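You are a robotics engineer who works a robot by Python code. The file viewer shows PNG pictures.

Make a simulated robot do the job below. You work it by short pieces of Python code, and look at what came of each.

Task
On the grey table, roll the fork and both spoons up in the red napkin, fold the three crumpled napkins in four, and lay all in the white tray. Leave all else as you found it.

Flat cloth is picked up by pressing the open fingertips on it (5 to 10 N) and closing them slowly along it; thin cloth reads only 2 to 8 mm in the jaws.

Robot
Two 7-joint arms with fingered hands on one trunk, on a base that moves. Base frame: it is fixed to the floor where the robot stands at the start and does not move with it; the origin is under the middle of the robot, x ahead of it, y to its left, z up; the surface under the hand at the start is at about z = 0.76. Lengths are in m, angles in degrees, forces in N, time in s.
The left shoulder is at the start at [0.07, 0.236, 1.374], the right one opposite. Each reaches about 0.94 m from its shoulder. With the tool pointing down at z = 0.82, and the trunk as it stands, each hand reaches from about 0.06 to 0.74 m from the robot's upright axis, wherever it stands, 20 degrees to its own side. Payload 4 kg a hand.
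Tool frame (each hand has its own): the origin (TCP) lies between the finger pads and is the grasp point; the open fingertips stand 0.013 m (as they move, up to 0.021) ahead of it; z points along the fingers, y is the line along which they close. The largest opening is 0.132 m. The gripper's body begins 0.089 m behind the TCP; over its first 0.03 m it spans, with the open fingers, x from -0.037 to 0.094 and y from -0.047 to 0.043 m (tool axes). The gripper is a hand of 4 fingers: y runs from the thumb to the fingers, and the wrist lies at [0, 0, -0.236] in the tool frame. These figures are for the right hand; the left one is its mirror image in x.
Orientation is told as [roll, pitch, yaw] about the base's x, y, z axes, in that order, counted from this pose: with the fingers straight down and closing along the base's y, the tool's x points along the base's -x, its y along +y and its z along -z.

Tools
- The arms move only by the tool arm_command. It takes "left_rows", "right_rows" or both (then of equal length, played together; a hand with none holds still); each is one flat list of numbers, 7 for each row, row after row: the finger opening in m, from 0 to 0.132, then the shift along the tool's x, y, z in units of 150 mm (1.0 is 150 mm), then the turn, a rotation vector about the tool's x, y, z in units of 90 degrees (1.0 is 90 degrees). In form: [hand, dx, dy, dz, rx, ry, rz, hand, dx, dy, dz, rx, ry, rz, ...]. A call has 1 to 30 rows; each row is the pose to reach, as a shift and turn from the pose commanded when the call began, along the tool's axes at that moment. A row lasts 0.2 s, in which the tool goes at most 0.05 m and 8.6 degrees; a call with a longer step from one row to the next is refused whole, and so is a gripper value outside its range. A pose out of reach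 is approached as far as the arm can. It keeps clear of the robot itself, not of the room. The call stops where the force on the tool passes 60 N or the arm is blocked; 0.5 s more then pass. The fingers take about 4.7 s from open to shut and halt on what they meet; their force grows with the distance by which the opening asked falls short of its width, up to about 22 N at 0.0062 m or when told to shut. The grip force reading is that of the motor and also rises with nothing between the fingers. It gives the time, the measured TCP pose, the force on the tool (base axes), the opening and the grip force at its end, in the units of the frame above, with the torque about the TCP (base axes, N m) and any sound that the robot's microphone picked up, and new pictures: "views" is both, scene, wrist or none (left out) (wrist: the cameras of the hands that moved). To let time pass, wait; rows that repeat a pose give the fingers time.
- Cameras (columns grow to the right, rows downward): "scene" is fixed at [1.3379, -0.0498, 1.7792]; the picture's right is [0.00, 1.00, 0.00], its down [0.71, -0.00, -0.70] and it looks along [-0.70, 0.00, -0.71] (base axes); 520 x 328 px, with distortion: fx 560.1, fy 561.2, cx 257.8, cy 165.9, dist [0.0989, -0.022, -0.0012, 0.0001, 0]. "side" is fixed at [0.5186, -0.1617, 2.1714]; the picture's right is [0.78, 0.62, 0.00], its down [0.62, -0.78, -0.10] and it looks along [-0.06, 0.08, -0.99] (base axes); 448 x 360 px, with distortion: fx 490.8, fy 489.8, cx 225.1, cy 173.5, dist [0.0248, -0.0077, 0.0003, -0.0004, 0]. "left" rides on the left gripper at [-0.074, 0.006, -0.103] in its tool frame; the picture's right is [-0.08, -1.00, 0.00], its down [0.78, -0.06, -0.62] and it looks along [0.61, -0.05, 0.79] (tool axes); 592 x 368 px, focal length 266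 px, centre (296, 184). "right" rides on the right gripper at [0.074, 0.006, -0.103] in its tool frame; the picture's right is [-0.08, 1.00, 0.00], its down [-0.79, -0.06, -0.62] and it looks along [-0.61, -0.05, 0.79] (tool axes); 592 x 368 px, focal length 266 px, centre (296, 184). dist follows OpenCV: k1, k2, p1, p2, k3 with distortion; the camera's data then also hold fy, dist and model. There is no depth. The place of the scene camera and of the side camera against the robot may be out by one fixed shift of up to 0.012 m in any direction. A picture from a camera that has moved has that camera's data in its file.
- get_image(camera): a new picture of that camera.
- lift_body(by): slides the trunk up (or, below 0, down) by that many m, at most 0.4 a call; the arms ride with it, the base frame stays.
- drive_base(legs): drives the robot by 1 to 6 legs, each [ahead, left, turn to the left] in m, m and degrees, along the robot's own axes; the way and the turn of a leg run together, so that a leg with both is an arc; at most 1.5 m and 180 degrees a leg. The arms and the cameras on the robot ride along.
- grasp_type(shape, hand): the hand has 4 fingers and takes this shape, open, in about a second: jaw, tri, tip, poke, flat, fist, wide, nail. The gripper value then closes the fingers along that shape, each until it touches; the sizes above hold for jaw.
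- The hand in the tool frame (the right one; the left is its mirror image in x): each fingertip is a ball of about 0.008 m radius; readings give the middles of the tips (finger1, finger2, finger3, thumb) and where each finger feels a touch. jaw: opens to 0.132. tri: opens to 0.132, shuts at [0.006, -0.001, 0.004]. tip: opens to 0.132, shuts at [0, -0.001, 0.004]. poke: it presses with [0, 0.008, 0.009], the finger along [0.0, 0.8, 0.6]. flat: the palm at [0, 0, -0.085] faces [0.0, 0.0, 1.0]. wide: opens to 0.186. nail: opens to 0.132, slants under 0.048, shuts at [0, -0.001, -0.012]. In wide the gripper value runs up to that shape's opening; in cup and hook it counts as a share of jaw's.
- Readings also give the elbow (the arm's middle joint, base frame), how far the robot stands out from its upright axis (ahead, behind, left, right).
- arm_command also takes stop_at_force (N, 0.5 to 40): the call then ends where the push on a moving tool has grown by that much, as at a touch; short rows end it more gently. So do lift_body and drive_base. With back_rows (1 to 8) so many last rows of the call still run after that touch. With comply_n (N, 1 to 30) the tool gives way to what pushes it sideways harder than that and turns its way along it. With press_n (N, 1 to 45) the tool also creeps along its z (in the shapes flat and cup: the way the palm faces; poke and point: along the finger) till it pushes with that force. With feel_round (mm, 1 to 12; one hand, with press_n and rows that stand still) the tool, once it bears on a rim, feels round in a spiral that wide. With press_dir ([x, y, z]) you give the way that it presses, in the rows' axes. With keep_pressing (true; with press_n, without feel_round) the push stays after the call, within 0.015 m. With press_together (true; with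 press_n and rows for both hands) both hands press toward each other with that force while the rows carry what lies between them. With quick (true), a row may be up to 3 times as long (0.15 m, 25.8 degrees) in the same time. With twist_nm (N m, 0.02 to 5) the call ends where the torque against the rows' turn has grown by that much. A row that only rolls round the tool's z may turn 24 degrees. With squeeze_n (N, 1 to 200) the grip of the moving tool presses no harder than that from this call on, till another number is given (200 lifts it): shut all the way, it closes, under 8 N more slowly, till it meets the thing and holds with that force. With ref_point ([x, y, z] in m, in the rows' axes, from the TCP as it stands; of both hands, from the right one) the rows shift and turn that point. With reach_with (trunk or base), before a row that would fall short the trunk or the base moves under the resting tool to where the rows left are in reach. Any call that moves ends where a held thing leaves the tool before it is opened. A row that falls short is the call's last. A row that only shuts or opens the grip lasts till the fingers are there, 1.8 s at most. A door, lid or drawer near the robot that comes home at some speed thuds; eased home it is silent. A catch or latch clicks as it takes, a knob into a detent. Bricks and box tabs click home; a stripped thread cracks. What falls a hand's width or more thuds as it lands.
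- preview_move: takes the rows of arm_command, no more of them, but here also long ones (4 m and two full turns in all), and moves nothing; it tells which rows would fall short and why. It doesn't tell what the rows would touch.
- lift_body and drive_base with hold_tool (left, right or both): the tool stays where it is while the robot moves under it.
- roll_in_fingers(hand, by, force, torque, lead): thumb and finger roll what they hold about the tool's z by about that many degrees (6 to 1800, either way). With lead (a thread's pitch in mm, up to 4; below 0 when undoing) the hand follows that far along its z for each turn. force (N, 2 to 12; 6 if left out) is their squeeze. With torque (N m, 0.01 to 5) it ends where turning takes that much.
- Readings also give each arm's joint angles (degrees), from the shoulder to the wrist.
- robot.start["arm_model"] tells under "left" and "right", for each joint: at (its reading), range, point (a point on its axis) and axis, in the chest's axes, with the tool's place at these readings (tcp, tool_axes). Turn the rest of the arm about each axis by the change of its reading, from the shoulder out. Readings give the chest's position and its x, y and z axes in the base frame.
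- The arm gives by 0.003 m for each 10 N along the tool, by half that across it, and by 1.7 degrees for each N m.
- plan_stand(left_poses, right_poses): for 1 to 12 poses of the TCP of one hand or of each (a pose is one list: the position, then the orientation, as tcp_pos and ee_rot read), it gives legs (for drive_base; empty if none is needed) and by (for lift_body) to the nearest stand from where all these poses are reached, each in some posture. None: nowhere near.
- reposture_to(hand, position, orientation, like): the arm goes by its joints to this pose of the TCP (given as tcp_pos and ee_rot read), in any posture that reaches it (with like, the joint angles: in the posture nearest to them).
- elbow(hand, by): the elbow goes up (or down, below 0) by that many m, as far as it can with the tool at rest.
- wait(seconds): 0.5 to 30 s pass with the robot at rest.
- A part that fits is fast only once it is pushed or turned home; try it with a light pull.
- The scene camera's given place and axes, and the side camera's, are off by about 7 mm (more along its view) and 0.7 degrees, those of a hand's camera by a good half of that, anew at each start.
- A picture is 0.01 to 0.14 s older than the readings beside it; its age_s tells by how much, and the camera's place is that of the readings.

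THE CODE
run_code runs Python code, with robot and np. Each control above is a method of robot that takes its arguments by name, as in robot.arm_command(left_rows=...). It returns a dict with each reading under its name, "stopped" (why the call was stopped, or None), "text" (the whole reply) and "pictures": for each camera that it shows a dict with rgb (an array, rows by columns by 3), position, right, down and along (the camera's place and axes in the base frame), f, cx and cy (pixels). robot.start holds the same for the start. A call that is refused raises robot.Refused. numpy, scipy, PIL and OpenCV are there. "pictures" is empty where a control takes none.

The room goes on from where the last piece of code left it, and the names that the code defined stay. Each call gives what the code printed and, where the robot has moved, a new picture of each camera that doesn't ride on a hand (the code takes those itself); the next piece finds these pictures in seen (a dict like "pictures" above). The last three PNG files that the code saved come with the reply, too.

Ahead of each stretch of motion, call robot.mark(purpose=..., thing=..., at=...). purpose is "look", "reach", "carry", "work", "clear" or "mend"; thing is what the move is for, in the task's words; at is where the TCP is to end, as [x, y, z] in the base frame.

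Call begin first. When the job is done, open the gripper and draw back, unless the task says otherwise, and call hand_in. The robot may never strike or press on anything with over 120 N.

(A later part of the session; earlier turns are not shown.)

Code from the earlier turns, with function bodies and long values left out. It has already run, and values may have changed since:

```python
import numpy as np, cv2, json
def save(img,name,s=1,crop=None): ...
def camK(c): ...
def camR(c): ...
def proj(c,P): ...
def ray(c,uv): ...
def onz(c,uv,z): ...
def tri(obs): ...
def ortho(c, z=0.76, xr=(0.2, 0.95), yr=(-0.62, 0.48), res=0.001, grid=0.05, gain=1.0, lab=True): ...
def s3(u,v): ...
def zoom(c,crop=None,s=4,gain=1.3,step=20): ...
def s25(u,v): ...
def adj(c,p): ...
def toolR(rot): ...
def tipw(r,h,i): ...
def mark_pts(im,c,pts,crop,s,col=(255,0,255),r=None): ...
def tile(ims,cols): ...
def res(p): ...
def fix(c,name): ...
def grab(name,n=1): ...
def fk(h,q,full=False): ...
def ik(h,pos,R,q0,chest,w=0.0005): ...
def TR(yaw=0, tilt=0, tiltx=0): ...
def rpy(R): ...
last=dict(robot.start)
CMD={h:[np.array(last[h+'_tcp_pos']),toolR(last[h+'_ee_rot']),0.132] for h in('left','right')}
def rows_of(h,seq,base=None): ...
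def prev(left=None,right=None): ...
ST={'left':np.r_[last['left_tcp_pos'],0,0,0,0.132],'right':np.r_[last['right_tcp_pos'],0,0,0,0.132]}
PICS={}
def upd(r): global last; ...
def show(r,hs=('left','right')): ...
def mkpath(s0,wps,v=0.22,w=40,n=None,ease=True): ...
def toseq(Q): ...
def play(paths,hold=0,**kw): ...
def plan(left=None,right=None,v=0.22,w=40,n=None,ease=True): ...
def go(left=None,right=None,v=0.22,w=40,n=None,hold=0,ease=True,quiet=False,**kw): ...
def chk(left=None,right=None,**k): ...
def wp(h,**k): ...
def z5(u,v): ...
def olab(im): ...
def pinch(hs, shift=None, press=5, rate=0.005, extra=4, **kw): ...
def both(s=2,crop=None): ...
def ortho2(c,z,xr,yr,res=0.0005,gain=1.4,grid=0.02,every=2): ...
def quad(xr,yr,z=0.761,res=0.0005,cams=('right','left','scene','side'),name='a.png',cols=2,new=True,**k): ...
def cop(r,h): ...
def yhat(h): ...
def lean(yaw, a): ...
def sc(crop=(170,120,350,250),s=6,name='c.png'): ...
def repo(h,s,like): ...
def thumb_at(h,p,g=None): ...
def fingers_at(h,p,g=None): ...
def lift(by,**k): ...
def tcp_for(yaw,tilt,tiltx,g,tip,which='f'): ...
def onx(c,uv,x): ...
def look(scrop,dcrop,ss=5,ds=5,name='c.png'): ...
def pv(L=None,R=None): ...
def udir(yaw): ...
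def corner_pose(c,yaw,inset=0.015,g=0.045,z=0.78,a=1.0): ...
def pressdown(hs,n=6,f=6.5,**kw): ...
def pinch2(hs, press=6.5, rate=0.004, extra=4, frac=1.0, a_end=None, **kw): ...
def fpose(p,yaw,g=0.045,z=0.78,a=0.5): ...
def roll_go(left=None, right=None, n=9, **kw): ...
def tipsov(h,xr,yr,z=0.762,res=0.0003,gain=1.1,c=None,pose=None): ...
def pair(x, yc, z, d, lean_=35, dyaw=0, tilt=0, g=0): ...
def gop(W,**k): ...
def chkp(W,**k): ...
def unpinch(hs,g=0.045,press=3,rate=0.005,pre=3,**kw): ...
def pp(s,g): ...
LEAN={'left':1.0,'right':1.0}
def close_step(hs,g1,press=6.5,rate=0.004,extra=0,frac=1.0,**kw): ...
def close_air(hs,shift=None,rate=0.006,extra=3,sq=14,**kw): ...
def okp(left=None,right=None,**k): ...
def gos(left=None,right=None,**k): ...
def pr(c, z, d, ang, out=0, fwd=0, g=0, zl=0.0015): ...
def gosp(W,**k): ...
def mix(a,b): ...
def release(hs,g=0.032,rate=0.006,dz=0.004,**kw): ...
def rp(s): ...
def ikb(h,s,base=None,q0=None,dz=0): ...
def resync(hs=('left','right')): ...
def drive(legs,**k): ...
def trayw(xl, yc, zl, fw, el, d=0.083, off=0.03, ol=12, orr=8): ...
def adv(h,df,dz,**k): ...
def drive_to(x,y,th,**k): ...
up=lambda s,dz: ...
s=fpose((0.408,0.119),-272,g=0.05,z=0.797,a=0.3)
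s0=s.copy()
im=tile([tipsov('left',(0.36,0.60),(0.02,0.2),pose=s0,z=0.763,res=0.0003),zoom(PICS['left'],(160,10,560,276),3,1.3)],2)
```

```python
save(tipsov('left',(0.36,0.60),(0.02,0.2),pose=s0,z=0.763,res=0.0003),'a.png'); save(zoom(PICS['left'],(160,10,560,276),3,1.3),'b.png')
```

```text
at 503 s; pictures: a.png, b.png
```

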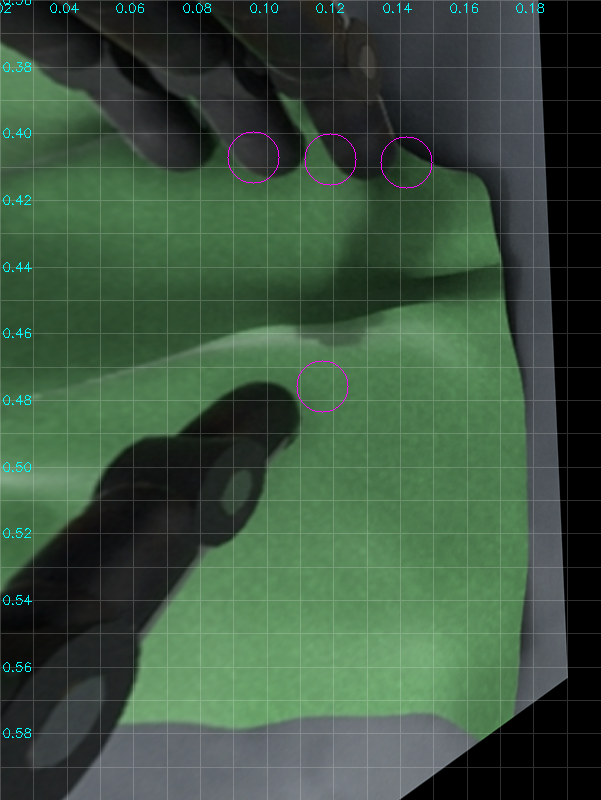

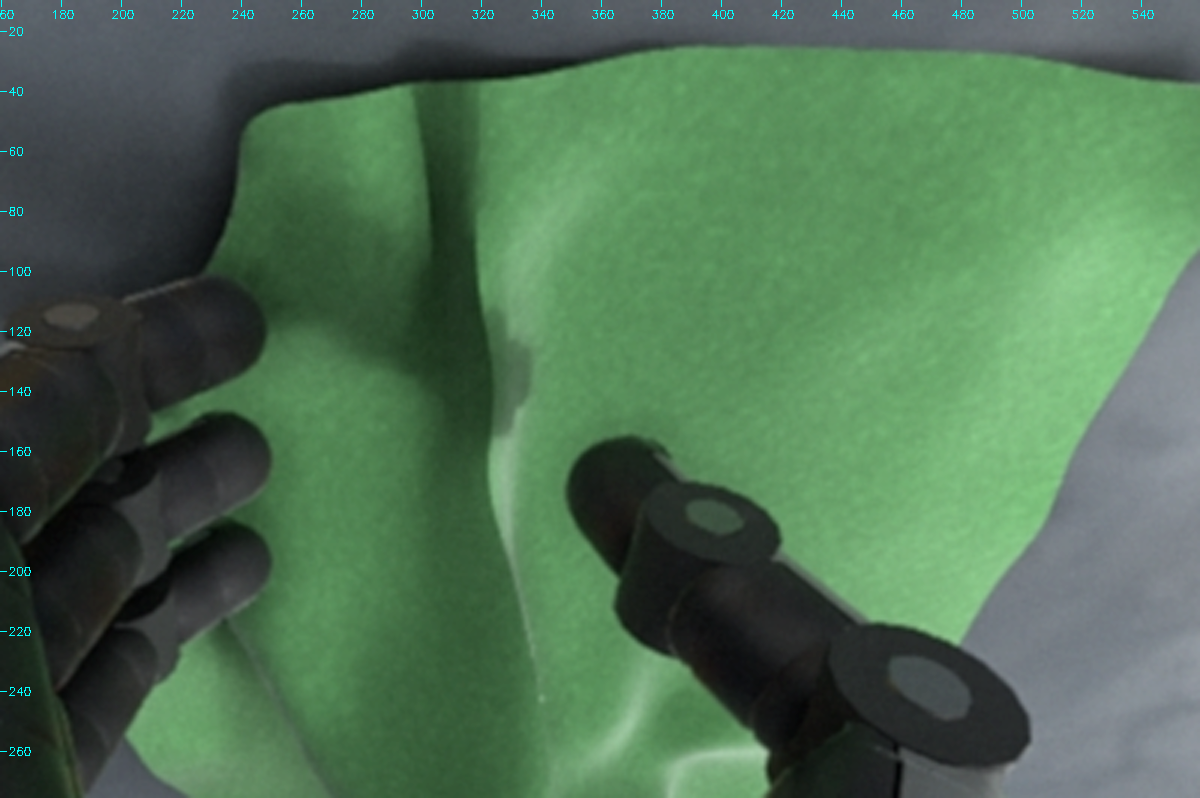

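```python
s=fpose((0.4035,0.113),-272,g=0.05,z=0.780,a=0.3); s[5]+=1.0
r=gos([s],None,v=0.1)
r=pressdown(['left'],4,7)
LEAN['left']=0.3
r=close_step(['left'],0.016,press=7,extra=1)
LEAN['left']=1.0
PICS['left']=grab('left',3); PICS['right']=grab('right',2); both(2)
```

```text
t 504.2 stopped: None
  left [0.4359, 0.1111, 0.7802] [0.2, -1.0, 88.1] F [-0.2, -1.0, 0.4] w 0.0499 gf 0.1 q [78.4, 41.9, -116.7, 119.9, -64.4, -24.4, -11.1]
   {"left joints allow a turn about the tool's z of": [170.0, -190.0]}
t 505.2 stopped: None
  left [0.4364, 0.1114, 0.7765] [0.4, -0.9, 88.1] F [-0.5, -1.0, 5.9] w 0.0501 gf 0.1 q [77.9, 41.9, -116.8, 119.2, -63.7, -24.4, -12.0]
   {'left_mean force': [-0.44, -0.84, 3.57], 'right_mean force': [-0.18, 0.65, -0.05], "left joints allow a turn about the tool's z of": [170.0, -190.0]}
left z 0.7756 w 0.0179 gf 10.7 F [-1.7 -1.3  6.4] Fy_tool 1.7 cop [-0.021  0.012] touch [] tipz [0.0044, 0.005, 0.0047, 0.0029]
None []
at 508 s; pictures: scene, side, a.png
```

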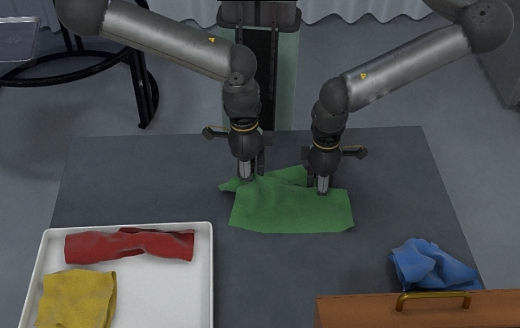

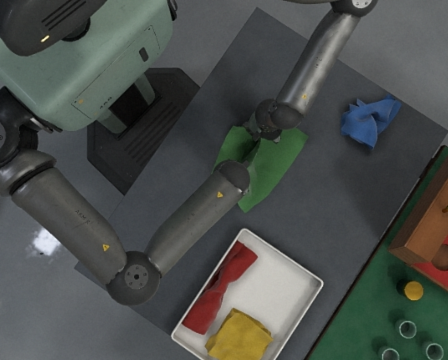

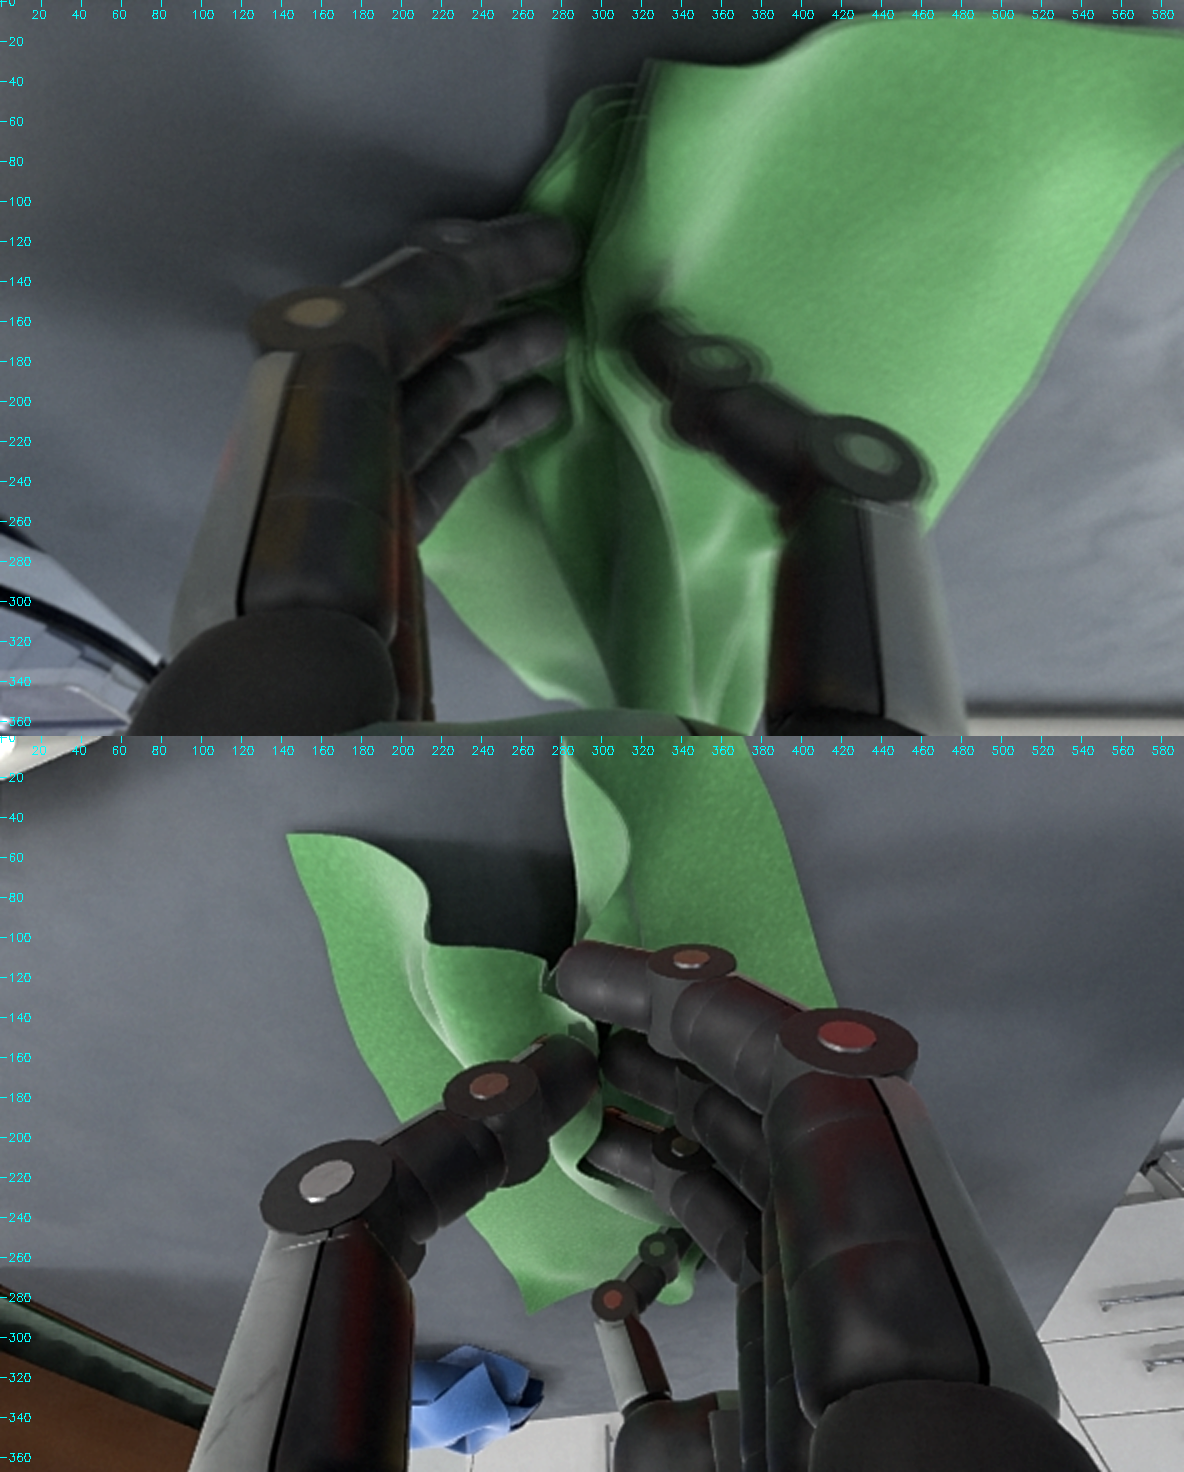

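```python
PICS['left']=grab('left',4); save(zoom(PICS['left'],(200,20,420,280),5,1.7),'a.png'); print(last['left_grip_width'])
```

```text
0.0179
at 508 s; pictures: a.png
```

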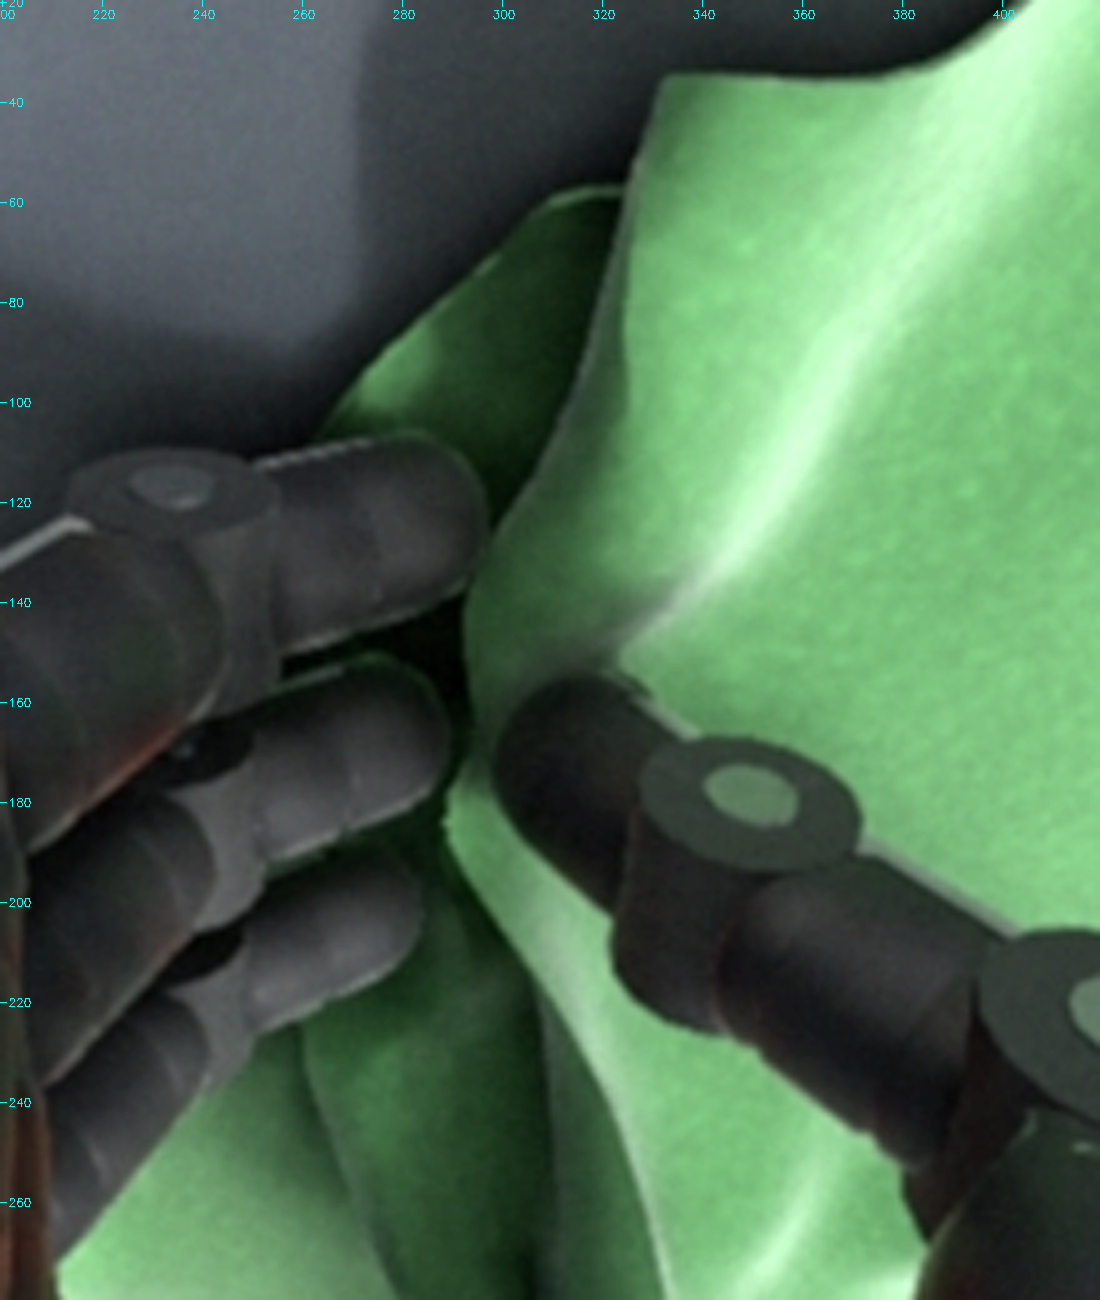

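```python
n=10; Q=np.tile(ST['left'],(n+2,1)); Q[:,:3]=CMD['left'][0]; u=np.clip(np.arange(1,n+3)/n,0,1)
Q[:,6]=0.016+0.044*u; Q[:,:2]+=u[:,None]*udir(-272)*0.028
r=play({'left':Q},press_n=6); show(r,['left'])
r=gos([wp('left',z=0.785)],None,v=0.1,n=2)
r=gos([wp('left',z=0.79,g=0.036)],None,v=0.1,n=6,hold=2)
PICS['left']=grab('left',3)
s0=ST['left'].copy(); s0[2]=0.779
save(tipsov('left',(0.36,0.60),(0.02,0.2),pose=s0,z=0.763,res=0.0003),'a.png'); save(zoom(PICS['left'],(160,10,592,276),3,1.3),'b.png')
```

```text
t 511.2 stopped: None
  left [0.4247, 0.1119, 0.7748] [0.5, 0.1, 88.2] F [-1.4, -1.4, 5.4] w 0.0499 gf 5.5 q [76.8, 43.3, -116.6, 120.8, -62.9, -25.7, -12.3]
   {'left_mean force': [0.37, -1.8, 5.58], 'right_mean force': [-0.53, 1.09, -0.36], "left joints allow a turn about the tool's z of": [160.0, -190.0]}
t 512.3 stopped: None
  left [0.4251, 0.112, 0.7835] [0.1, 0.0, 88.1] F [-0.3, -1.4, 0.4] w 0.0606 gf 0.0 q [77.7, 43.6, -116.2, 122.2, -64.2, -25.6, -11.0]
   {"left joints allow a turn about the tool's z of": [170.0, -190.0]}
t 514.1 stopped: None
  left [0.425, 0.112, 0.7901] [0.1, 0.0, 88.1] F [-0.6, -1.2, 0.2] w 0.0362 gf 0.0 q [78.4, 43.8, -115.8, 123.2, -65.1, -25.2, -10.1]
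   {'left_mean force': [-0.4, -1.15, 0.28], 'right_mean force': [-0.06, 0.64, 0.09], "left joints allow a turn about the tool's z of": [170.0, -180.0]}
at 514 s; pictures: scene, side, a.png, b.png
```

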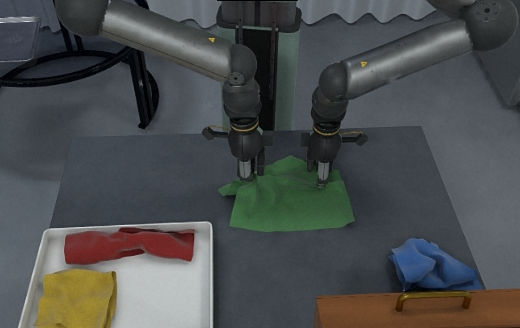

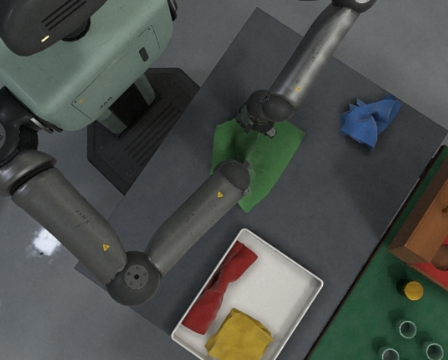

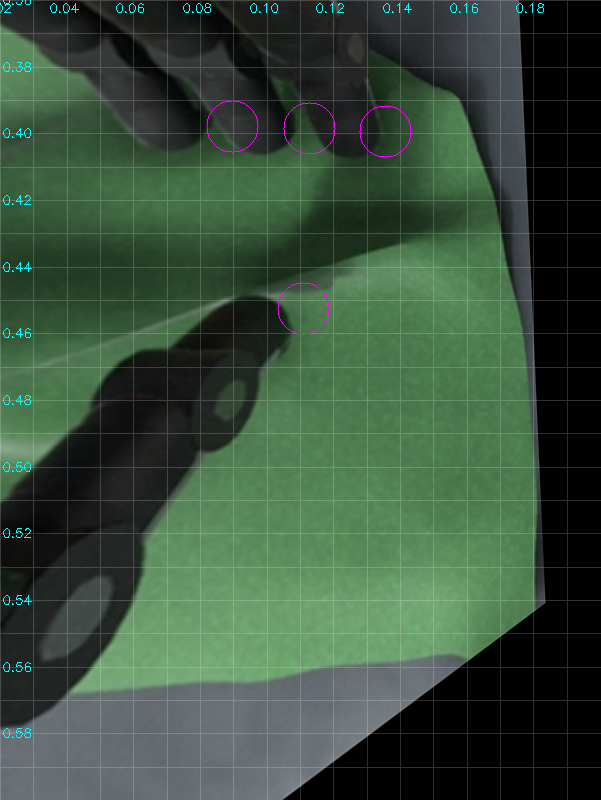

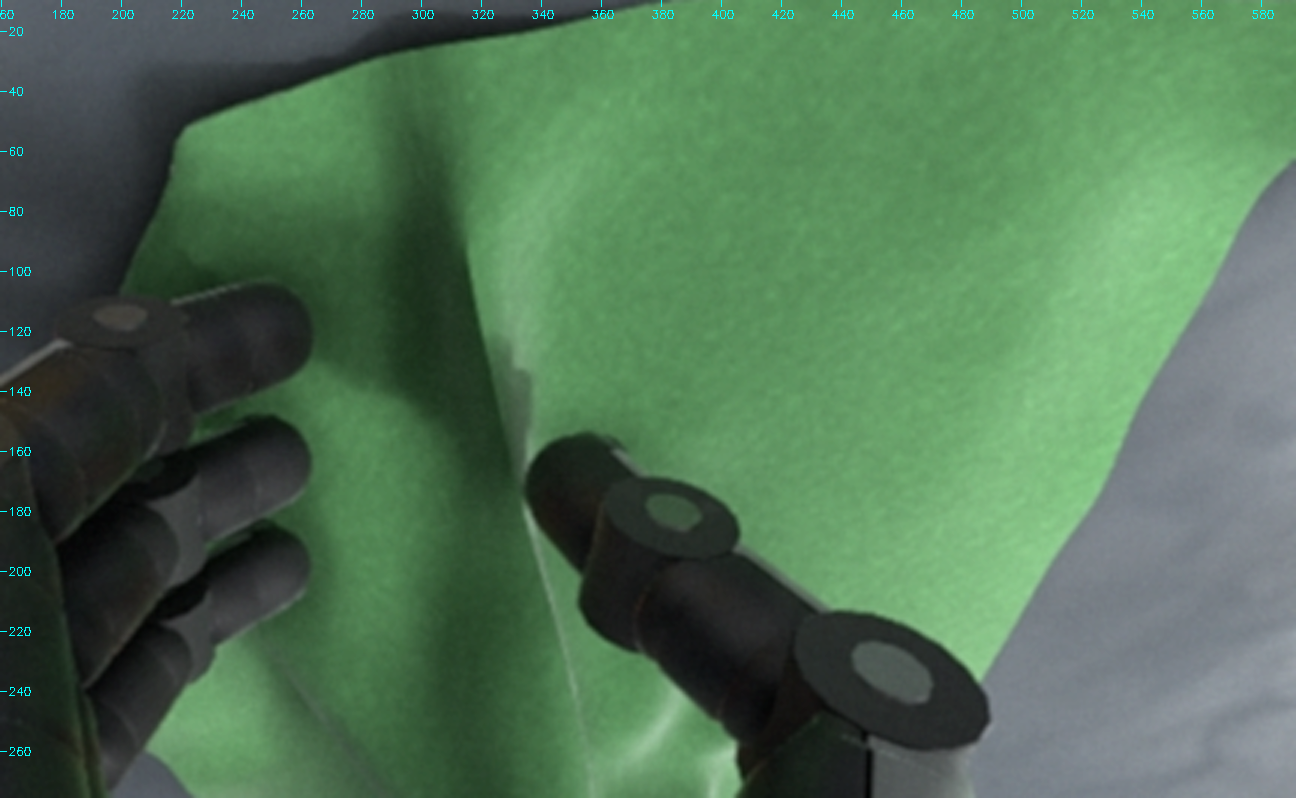

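```python
s=fpose((0.390,0.108),-264,g=0.033,z=0.780,a=0.0)
r=gos([s],None,v=0.08,n=5)
r=pressdown(['left'],4,7)
LEAN['left']=0.2
r=close_step(['left'],0.0,press=7,extra=4)
LEAN['left']=1.0
PICS['left']=grab('left',4); save(zoom(PICS['left'],(180,0,460,300),4,1.7),'a.png')
```

```text
t 515.6 stopped: None
  left [0.414, 0.1107, 0.7797] [-0.1, -0.3, 95.8] F [-0.5, -1.2, 0.2] w 0.0338 gf 0.0 q [76.0, 43.3, -115.8, 123.3, -64.9, -27.8, -2.0]
   {"left joints allow a turn about the tool's z of": [170.0, -180.0]}
t 516.9 stopped: None
  left [0.414, 0.1105, 0.7754] [0.4, 0.3, 96.1] F [-0.9, -0.7, 6.4] w 0.0342 gf 0.1 q [75.3, 43.9, -115.7, 122.4, -63.6, -27.4, -3.5]
   {'left_mean force': [-0.62, -0.77, 4.2], 'right_mean force': [-0.12, 0.67, 0.05], "left joints allow a turn about the tool's z of": [170.0, -180.0]}
left z 0.7747 w 0.0061 gf 12.1 F [-1.8 -0.9  8.9] Fy_tool 1.9 cop [-0.024 -0.004] touch [] tipz [0.0035, 0.0051, 0.0031, 0.0]
None []
at 520 s; pictures: scene, side, a.png
```

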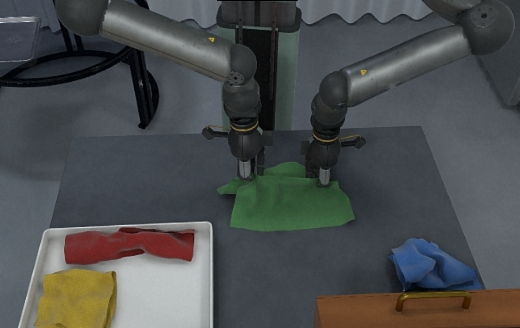

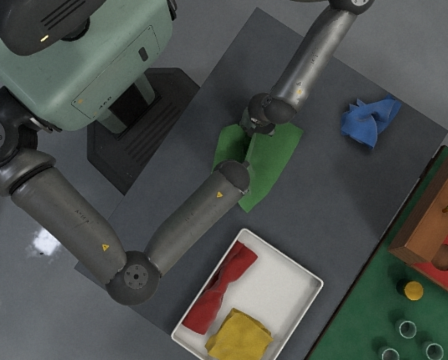

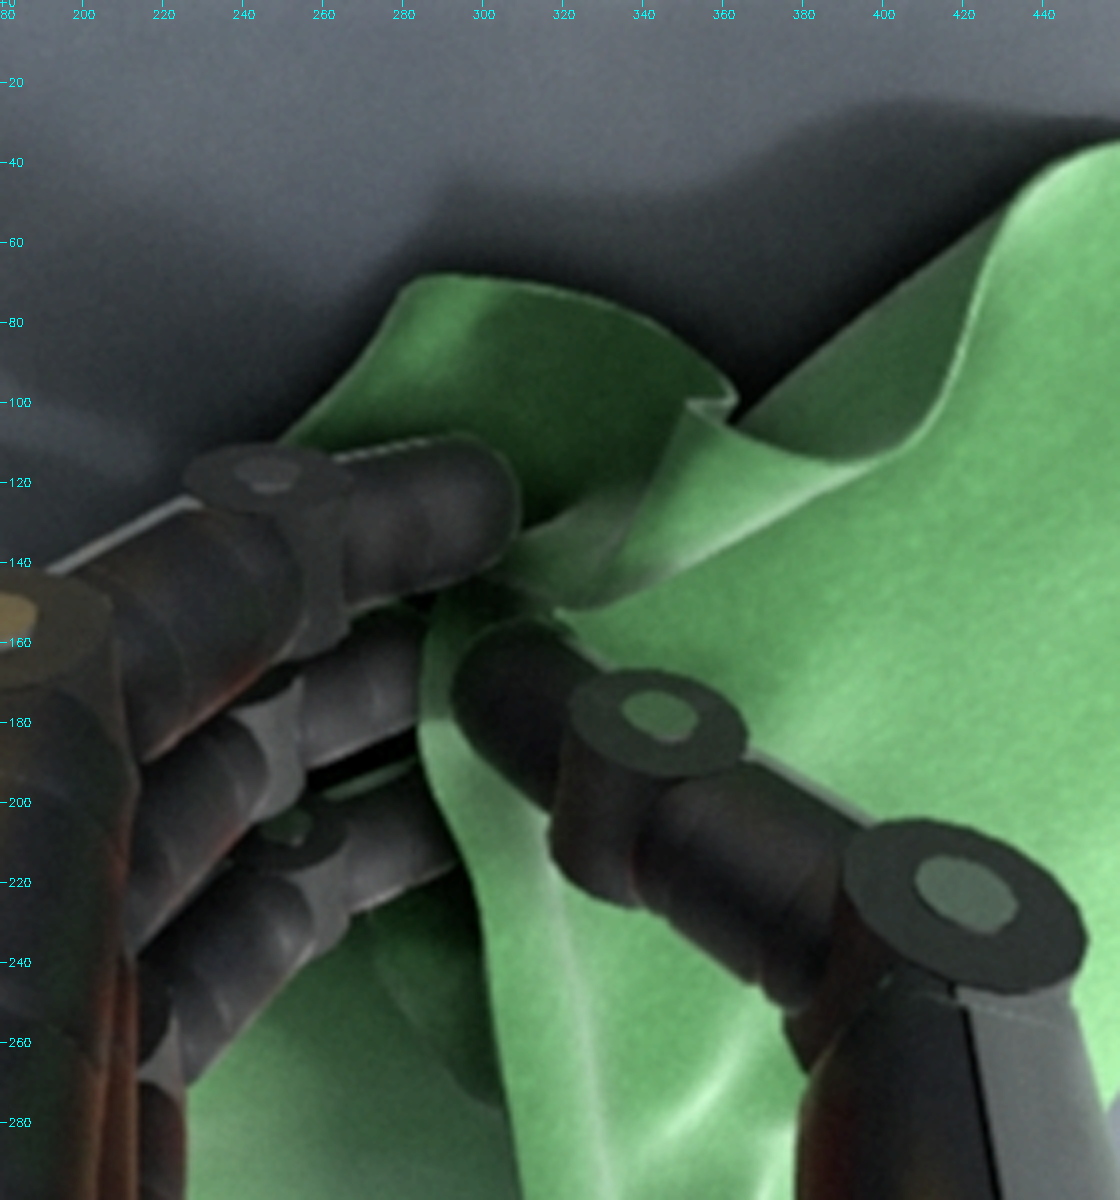

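```python
print(CMD['left'][0],CMD['right'][0])
robot.mark(purpose='work',thing='green napkin',at=[0.52,0.04,0.95])
W=[[wp('left',dz=0.03,dy=0.004,dx=0.004),wp('right')],pr((0.475,0.036),0.87,0.192,96,6,0),pr((0.52,0.04),0.95,0.196,88,12,0)]
r=gosp(W,v=0.13)
PICS['right']=grab('right',2); PICS['left']=grab('left',2); both(2)
look((220,120,400,260),(220,90,350,240),5,5)
```

```text
[0.43   0.1115 0.7747] [ 0.4717 -0.0541  0.8394]
t 522.5 stopped: None
  left [0.5236, 0.1385, 0.9493] [0.0, 11.9, 88.2] F [-0.4, -2.3, 0.0] w 0.0019 gf 11.6 q [95.4, 60.8, -102.5, 122.2, -71.1, 2.9, -24.7]
  right [0.5164, -0.0578, 0.9497] [0.1, -12.0, 88.1] F [0.1, 2.0, 0.5] w 0.004 gf 12.1 q [94.4, 16.4, -100.6, 105.4, -67.8, 2.6, -5.0]
   {"left joints allow a turn about the tool's z of": [150.0, -200.0], "right joints allow a turn about the tool's z of": [180.0, -180.0]}
at 524 s; pictures: scene, side, a.png, c.png
```

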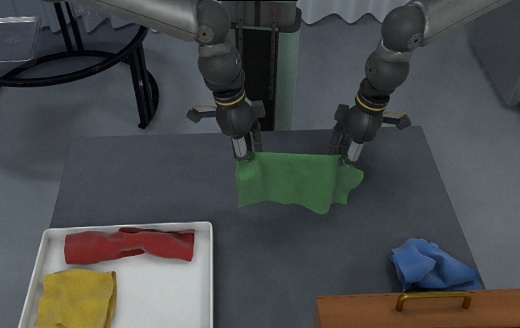

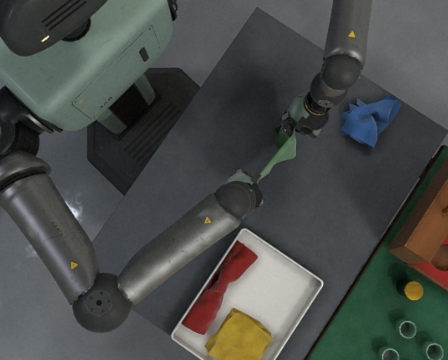

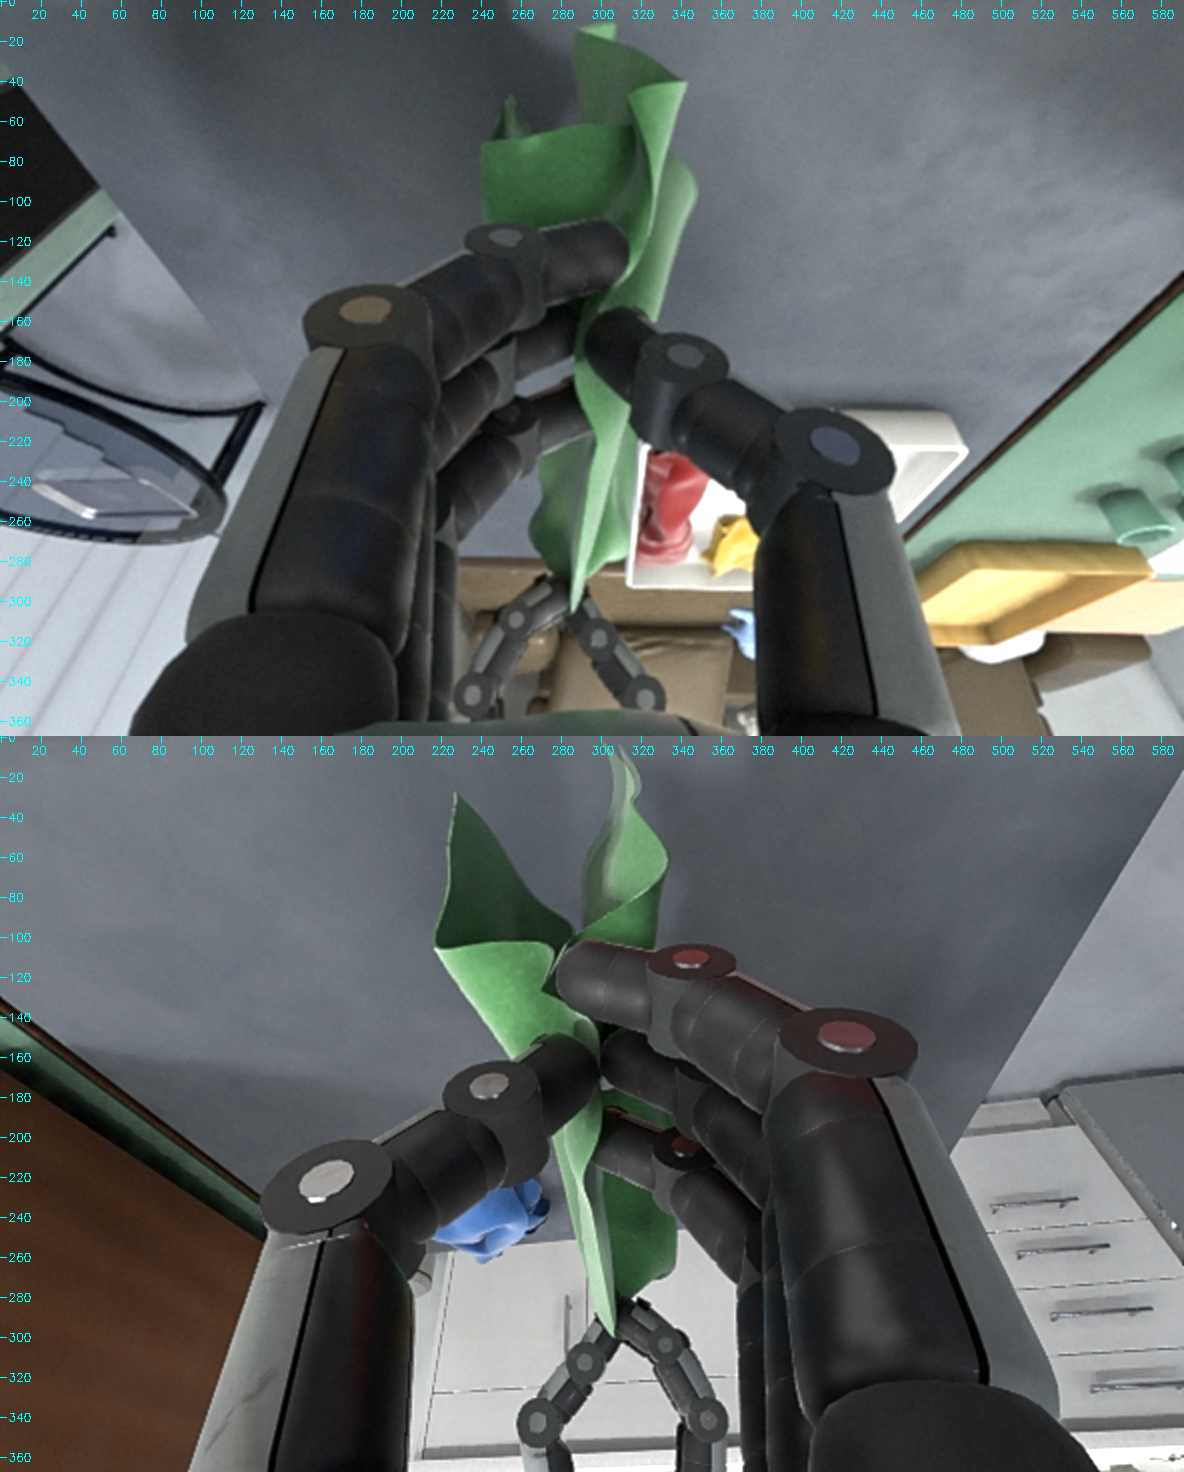

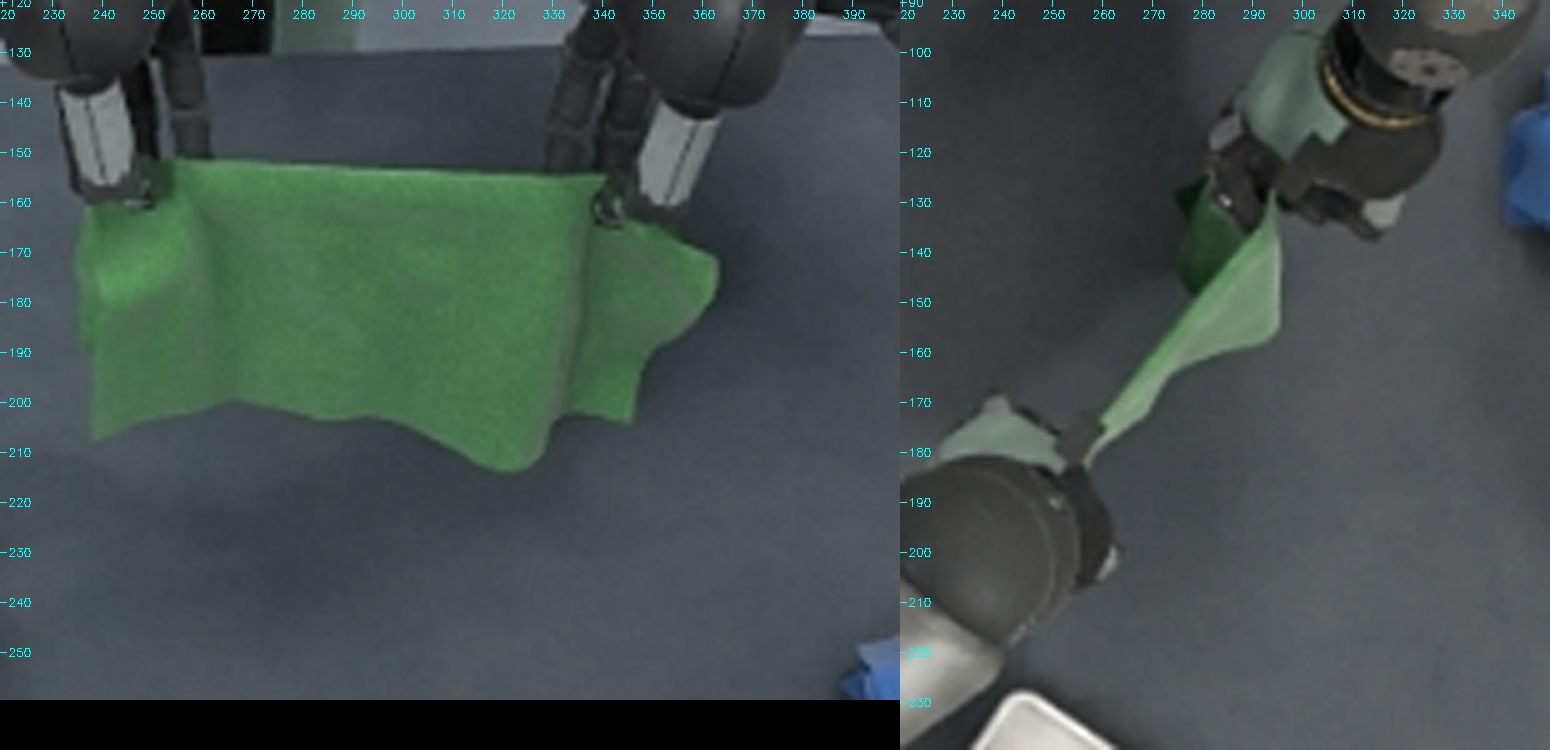

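```python
PICS['left']=grab('left',4);PICS['right']=grab('right',4);PICS['side']=grab('side',6)
L=PICS['left'];R=PICS['right'];S=PICS['scene'];D=PICS['side']
save(tile([zoom(L,(220,0,370,160),5,1.6,10),zoom(R,(260,170,380,320),5,1.6,10)],2),'a.png')
save(zoom(D,(260,110,310,165),14,2.2,5),'b.png')
for o in [[(L,(255,48)),(D,(275,127))],[(L,(240,70)),(D,(275,127))],[(L,(308,10)),(S,(345,204))],[(L,(342,40)),(S,(363,173))],[(R,(227,28)),(S,(238,207))],[(R,(305,0)),(S,(236,189))]]:
    p,e=tri(o); print(p.round(3),np.round(e,4))
```

```text
[0.478 0.134 0.804] [0.0088 0.0088]
[0.474 0.129 0.832] [0.0039 0.0039]
[0.528 0.161 0.807] [0.0033 0.0033]
[0.538 0.184 0.919] [0.0039 0.0039]
[ 0.559 -0.083  0.832] [0.0022 0.0022]
[ 0.503 -0.09   0.827] [0.0037 0.0037]
at 524 s; pictures: a.png, b.png
```

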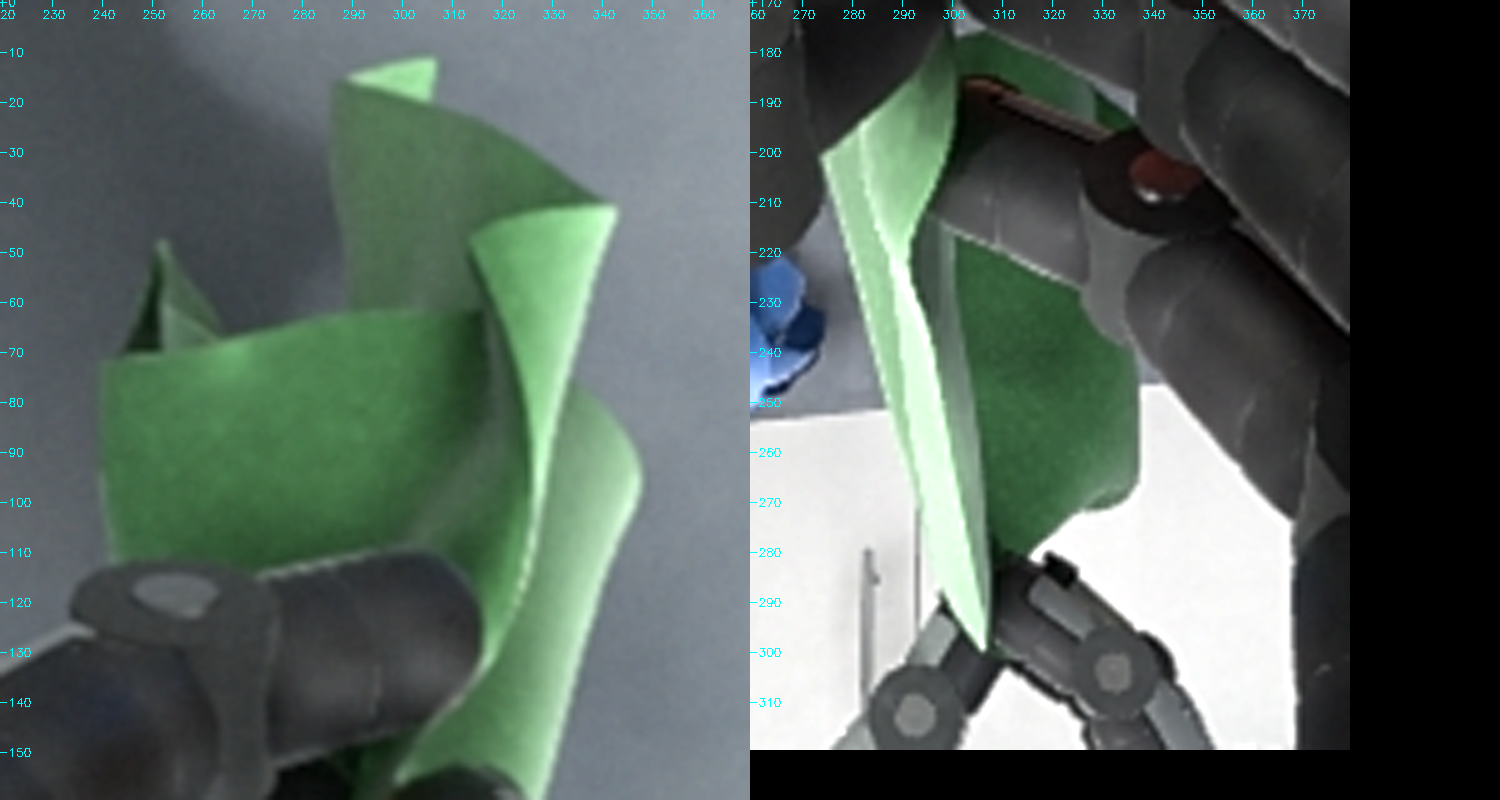

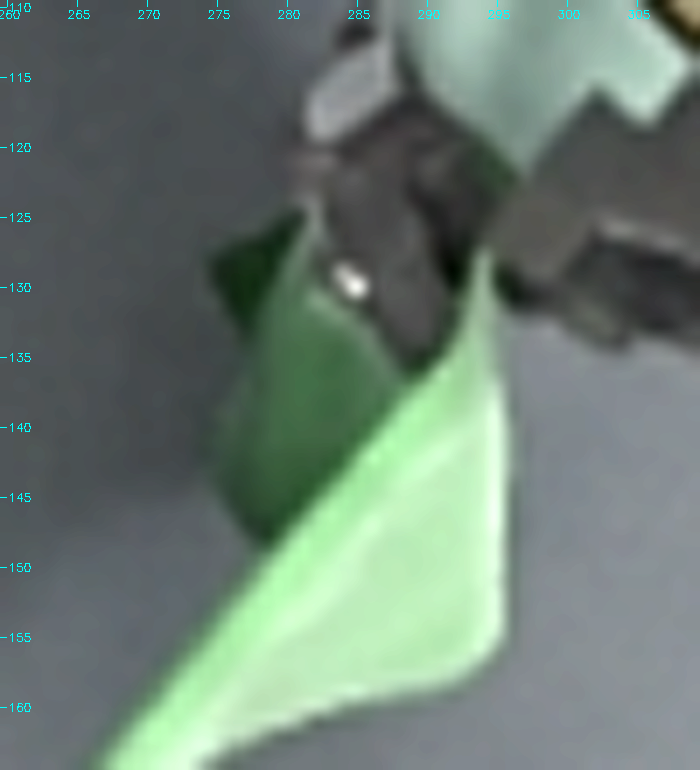

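```python
def pr2(c,z,d,ang,ol,orr,fl,fr,g=0):
    return [pr(c,z,d,ang,ol,fl,g)[0],pr(c,z,d,ang,orr,fr,g)[1]]
W1=[pr2((0.53,0.07),0.95,0.193,118,5,10,0,0),pr2((0.535,0.105),0.94,0.193,150,0,6,0,4),pr2((0.53,0.125),0.912,0.193,174,-3,3,0,8)]
W2=[pr2((0.533,0.117),0.884,0.193,174,-3,3,5,12),pr2((0.545,0.065),0.845,0.193,174,-3,2,14,20),pr2((0.553,0.015),0.808,0.193,174,-2,1,22,25),pr2((0.556,-0.018),0.786,0.193,174,0,0,25,25)]
for w in W1+W2: print(ikb('left',w[0]),ikb('right',w[1]))
print(okp([w[0] for w in W1+W2],[w[1] for w in W1+W2],v=0.14))
```

```text
(array([  97.,   60., -103.,  132.,  -78.,   -4.,   15.]), np.float64(0.0), np.float64(0.0), array([0.39, 0.44, 1.3 ])) (array([  99.,    1., -109.,   80.,  -65.,   19.,  -42.]), np.float64(0.0), np.float64(0.0), array([ 0.45, -0.3 ,  1.33]))
(array([  96.,   56., -104.,  135.,  -81.,   -4.,   55.]), np.float64(0.0001), np.float64(0.0), array([0.4 , 0.43, 1.3 ])) (array([ 106.,  -20., -129.,   60.,  -48.,   38.,  -66.]), np.float64(0.0001), np.float64(0.0), array([ 0.43, -0.18,  1.35]))
(array([  91.,   51., -105.,  134.,  -80.,   -6.,   81.]), np.float64(0.0001), np.float64(0.0), array([0.42, 0.41, 1.28])) (array([  92.,  -23., -113.,   45.,  -64.,   22., -106.]), np.float64(0.0072), np.float64(3.1), array([ 0.43, -0.16,  1.28]))
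(array([  88.,   44., -107.,  129.,  -82.,  -10.,   85.]), np.float64(0.0001), np.float64(0.0), array([0.45, 0.37, 1.27])) (array([  91.,  -23., -122.,   46.,  -54.,   28., -101.]), np.float64(0.0017), np.float64(0.7), array([ 0.43, -0.16,  1.28]))
(array([  86.,   23., -112.,  116.,  -84.,  -10.,   94.]), np.float64(0.0001), np.float64(0.0), array([0.5 , 0.26, 1.25])) (array([  94.,  -12., -134.,   61.,  -28.,   27.,  -90.]), np.float64(0.0001), np.float64(0.0), array([ 0.45, -0.23,  1.29]))
(array([  84.,    5., -119.,  100.,  -84.,   -7.,   97.]), np.float64(0.0001), np.float64(0.0), array([0.5 , 0.15, 1.23])) (array([  89.,   -3., -135.,   64.,  -22.,   23.,  -97.]), np.float64(0.0001), np.float64(0.0), array([ 0.46, -0.28,  1.26]))
(array([  82.,   -4., -122.,   90.,  -84.,   -6.,   98.]), np.float64(0.0001), np.float64(0.0), array([0.49, 0.1 , 1.22])) (array([  87.,   -0., -136.,   65.,  -20.,   21.,  -99.]), np.float64(0.0001), np.float64(0.0), array([ 0.45, -0.3 ,  1.25]))
PREVIEW: ['right hand would fall short: row 11, 12, 13 (row 11: joint 2 at its end (1 is at the shoulder); short by 0.009 m and 3.0 degrees; another posture of the arm reaches the last pose; with reach_with the robot looks for a place from which the rows are in reach)']
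False
at 524 s; pictures: scene, side
```

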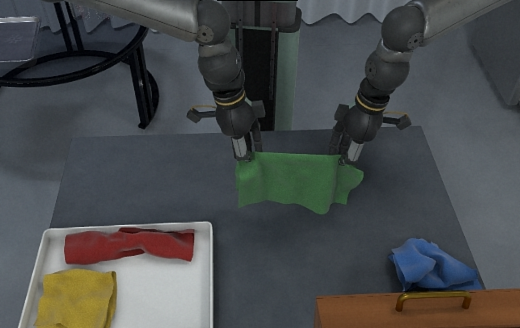

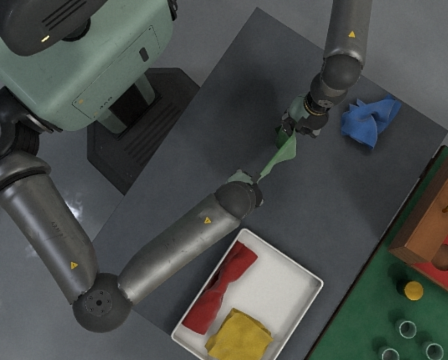

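```python
W1=[pr2((0.53,0.07),0.95,0.193,118,5,10,0,3),pr2((0.535,0.10),0.94,0.193,150,0,6,0,9),pr2((0.53,0.122),0.912,0.193,174,-3,3,0,15)]
W2=[pr2((0.533,0.115),0.884,0.193,174,-3,3,4,17),pr2((0.545,0.065),0.845,0.193,174,-3,2,10,21),pr2((0.553,0.015),0.808,0.193,174,-2,1,15,24),pr2((0.556,-0.018),0.786,0.193,174,0,0,16,24)]
robot.mark(purpose='work',thing='green napkin',at=[0.556,-0.018,0.786])
r=gosp(W1+W2,v=0.12)
PICS['right']=grab('right',2); PICS['left']=grab('left',2); both(2)
quad((0.34,0.74),(-0.14,0.22),res=0.0006,cams=('scene','side'),name='b.png')
```

```text
t 528.5 stopped: None
  left [0.4606, -0.0083, 0.7877] [-15.9, -0.1, 174.4] F [-0.1, -1.2, 0.6] w 0.0 gf 12.6 q [85.2, 3.8, -122.5, 100.1, -74.3, -8.4, 97.8]
  right [0.6532, -0.0291, 0.7861] [-24.0, 0.2, 173.9] F [0.0, 0.4, 0.4] w 0.0038 gf 12.1 q [83.5, 2.6, -125.1, 63.6, -32.0, 17.4, -108.8]
   {"left joints allow a turn about the tool's z of": [280.0, -70.0], "right joints allow a turn about the tool's z of": [360.0, -80.0]}
at 529 s; pictures: scene, side, a.png, b.png
```

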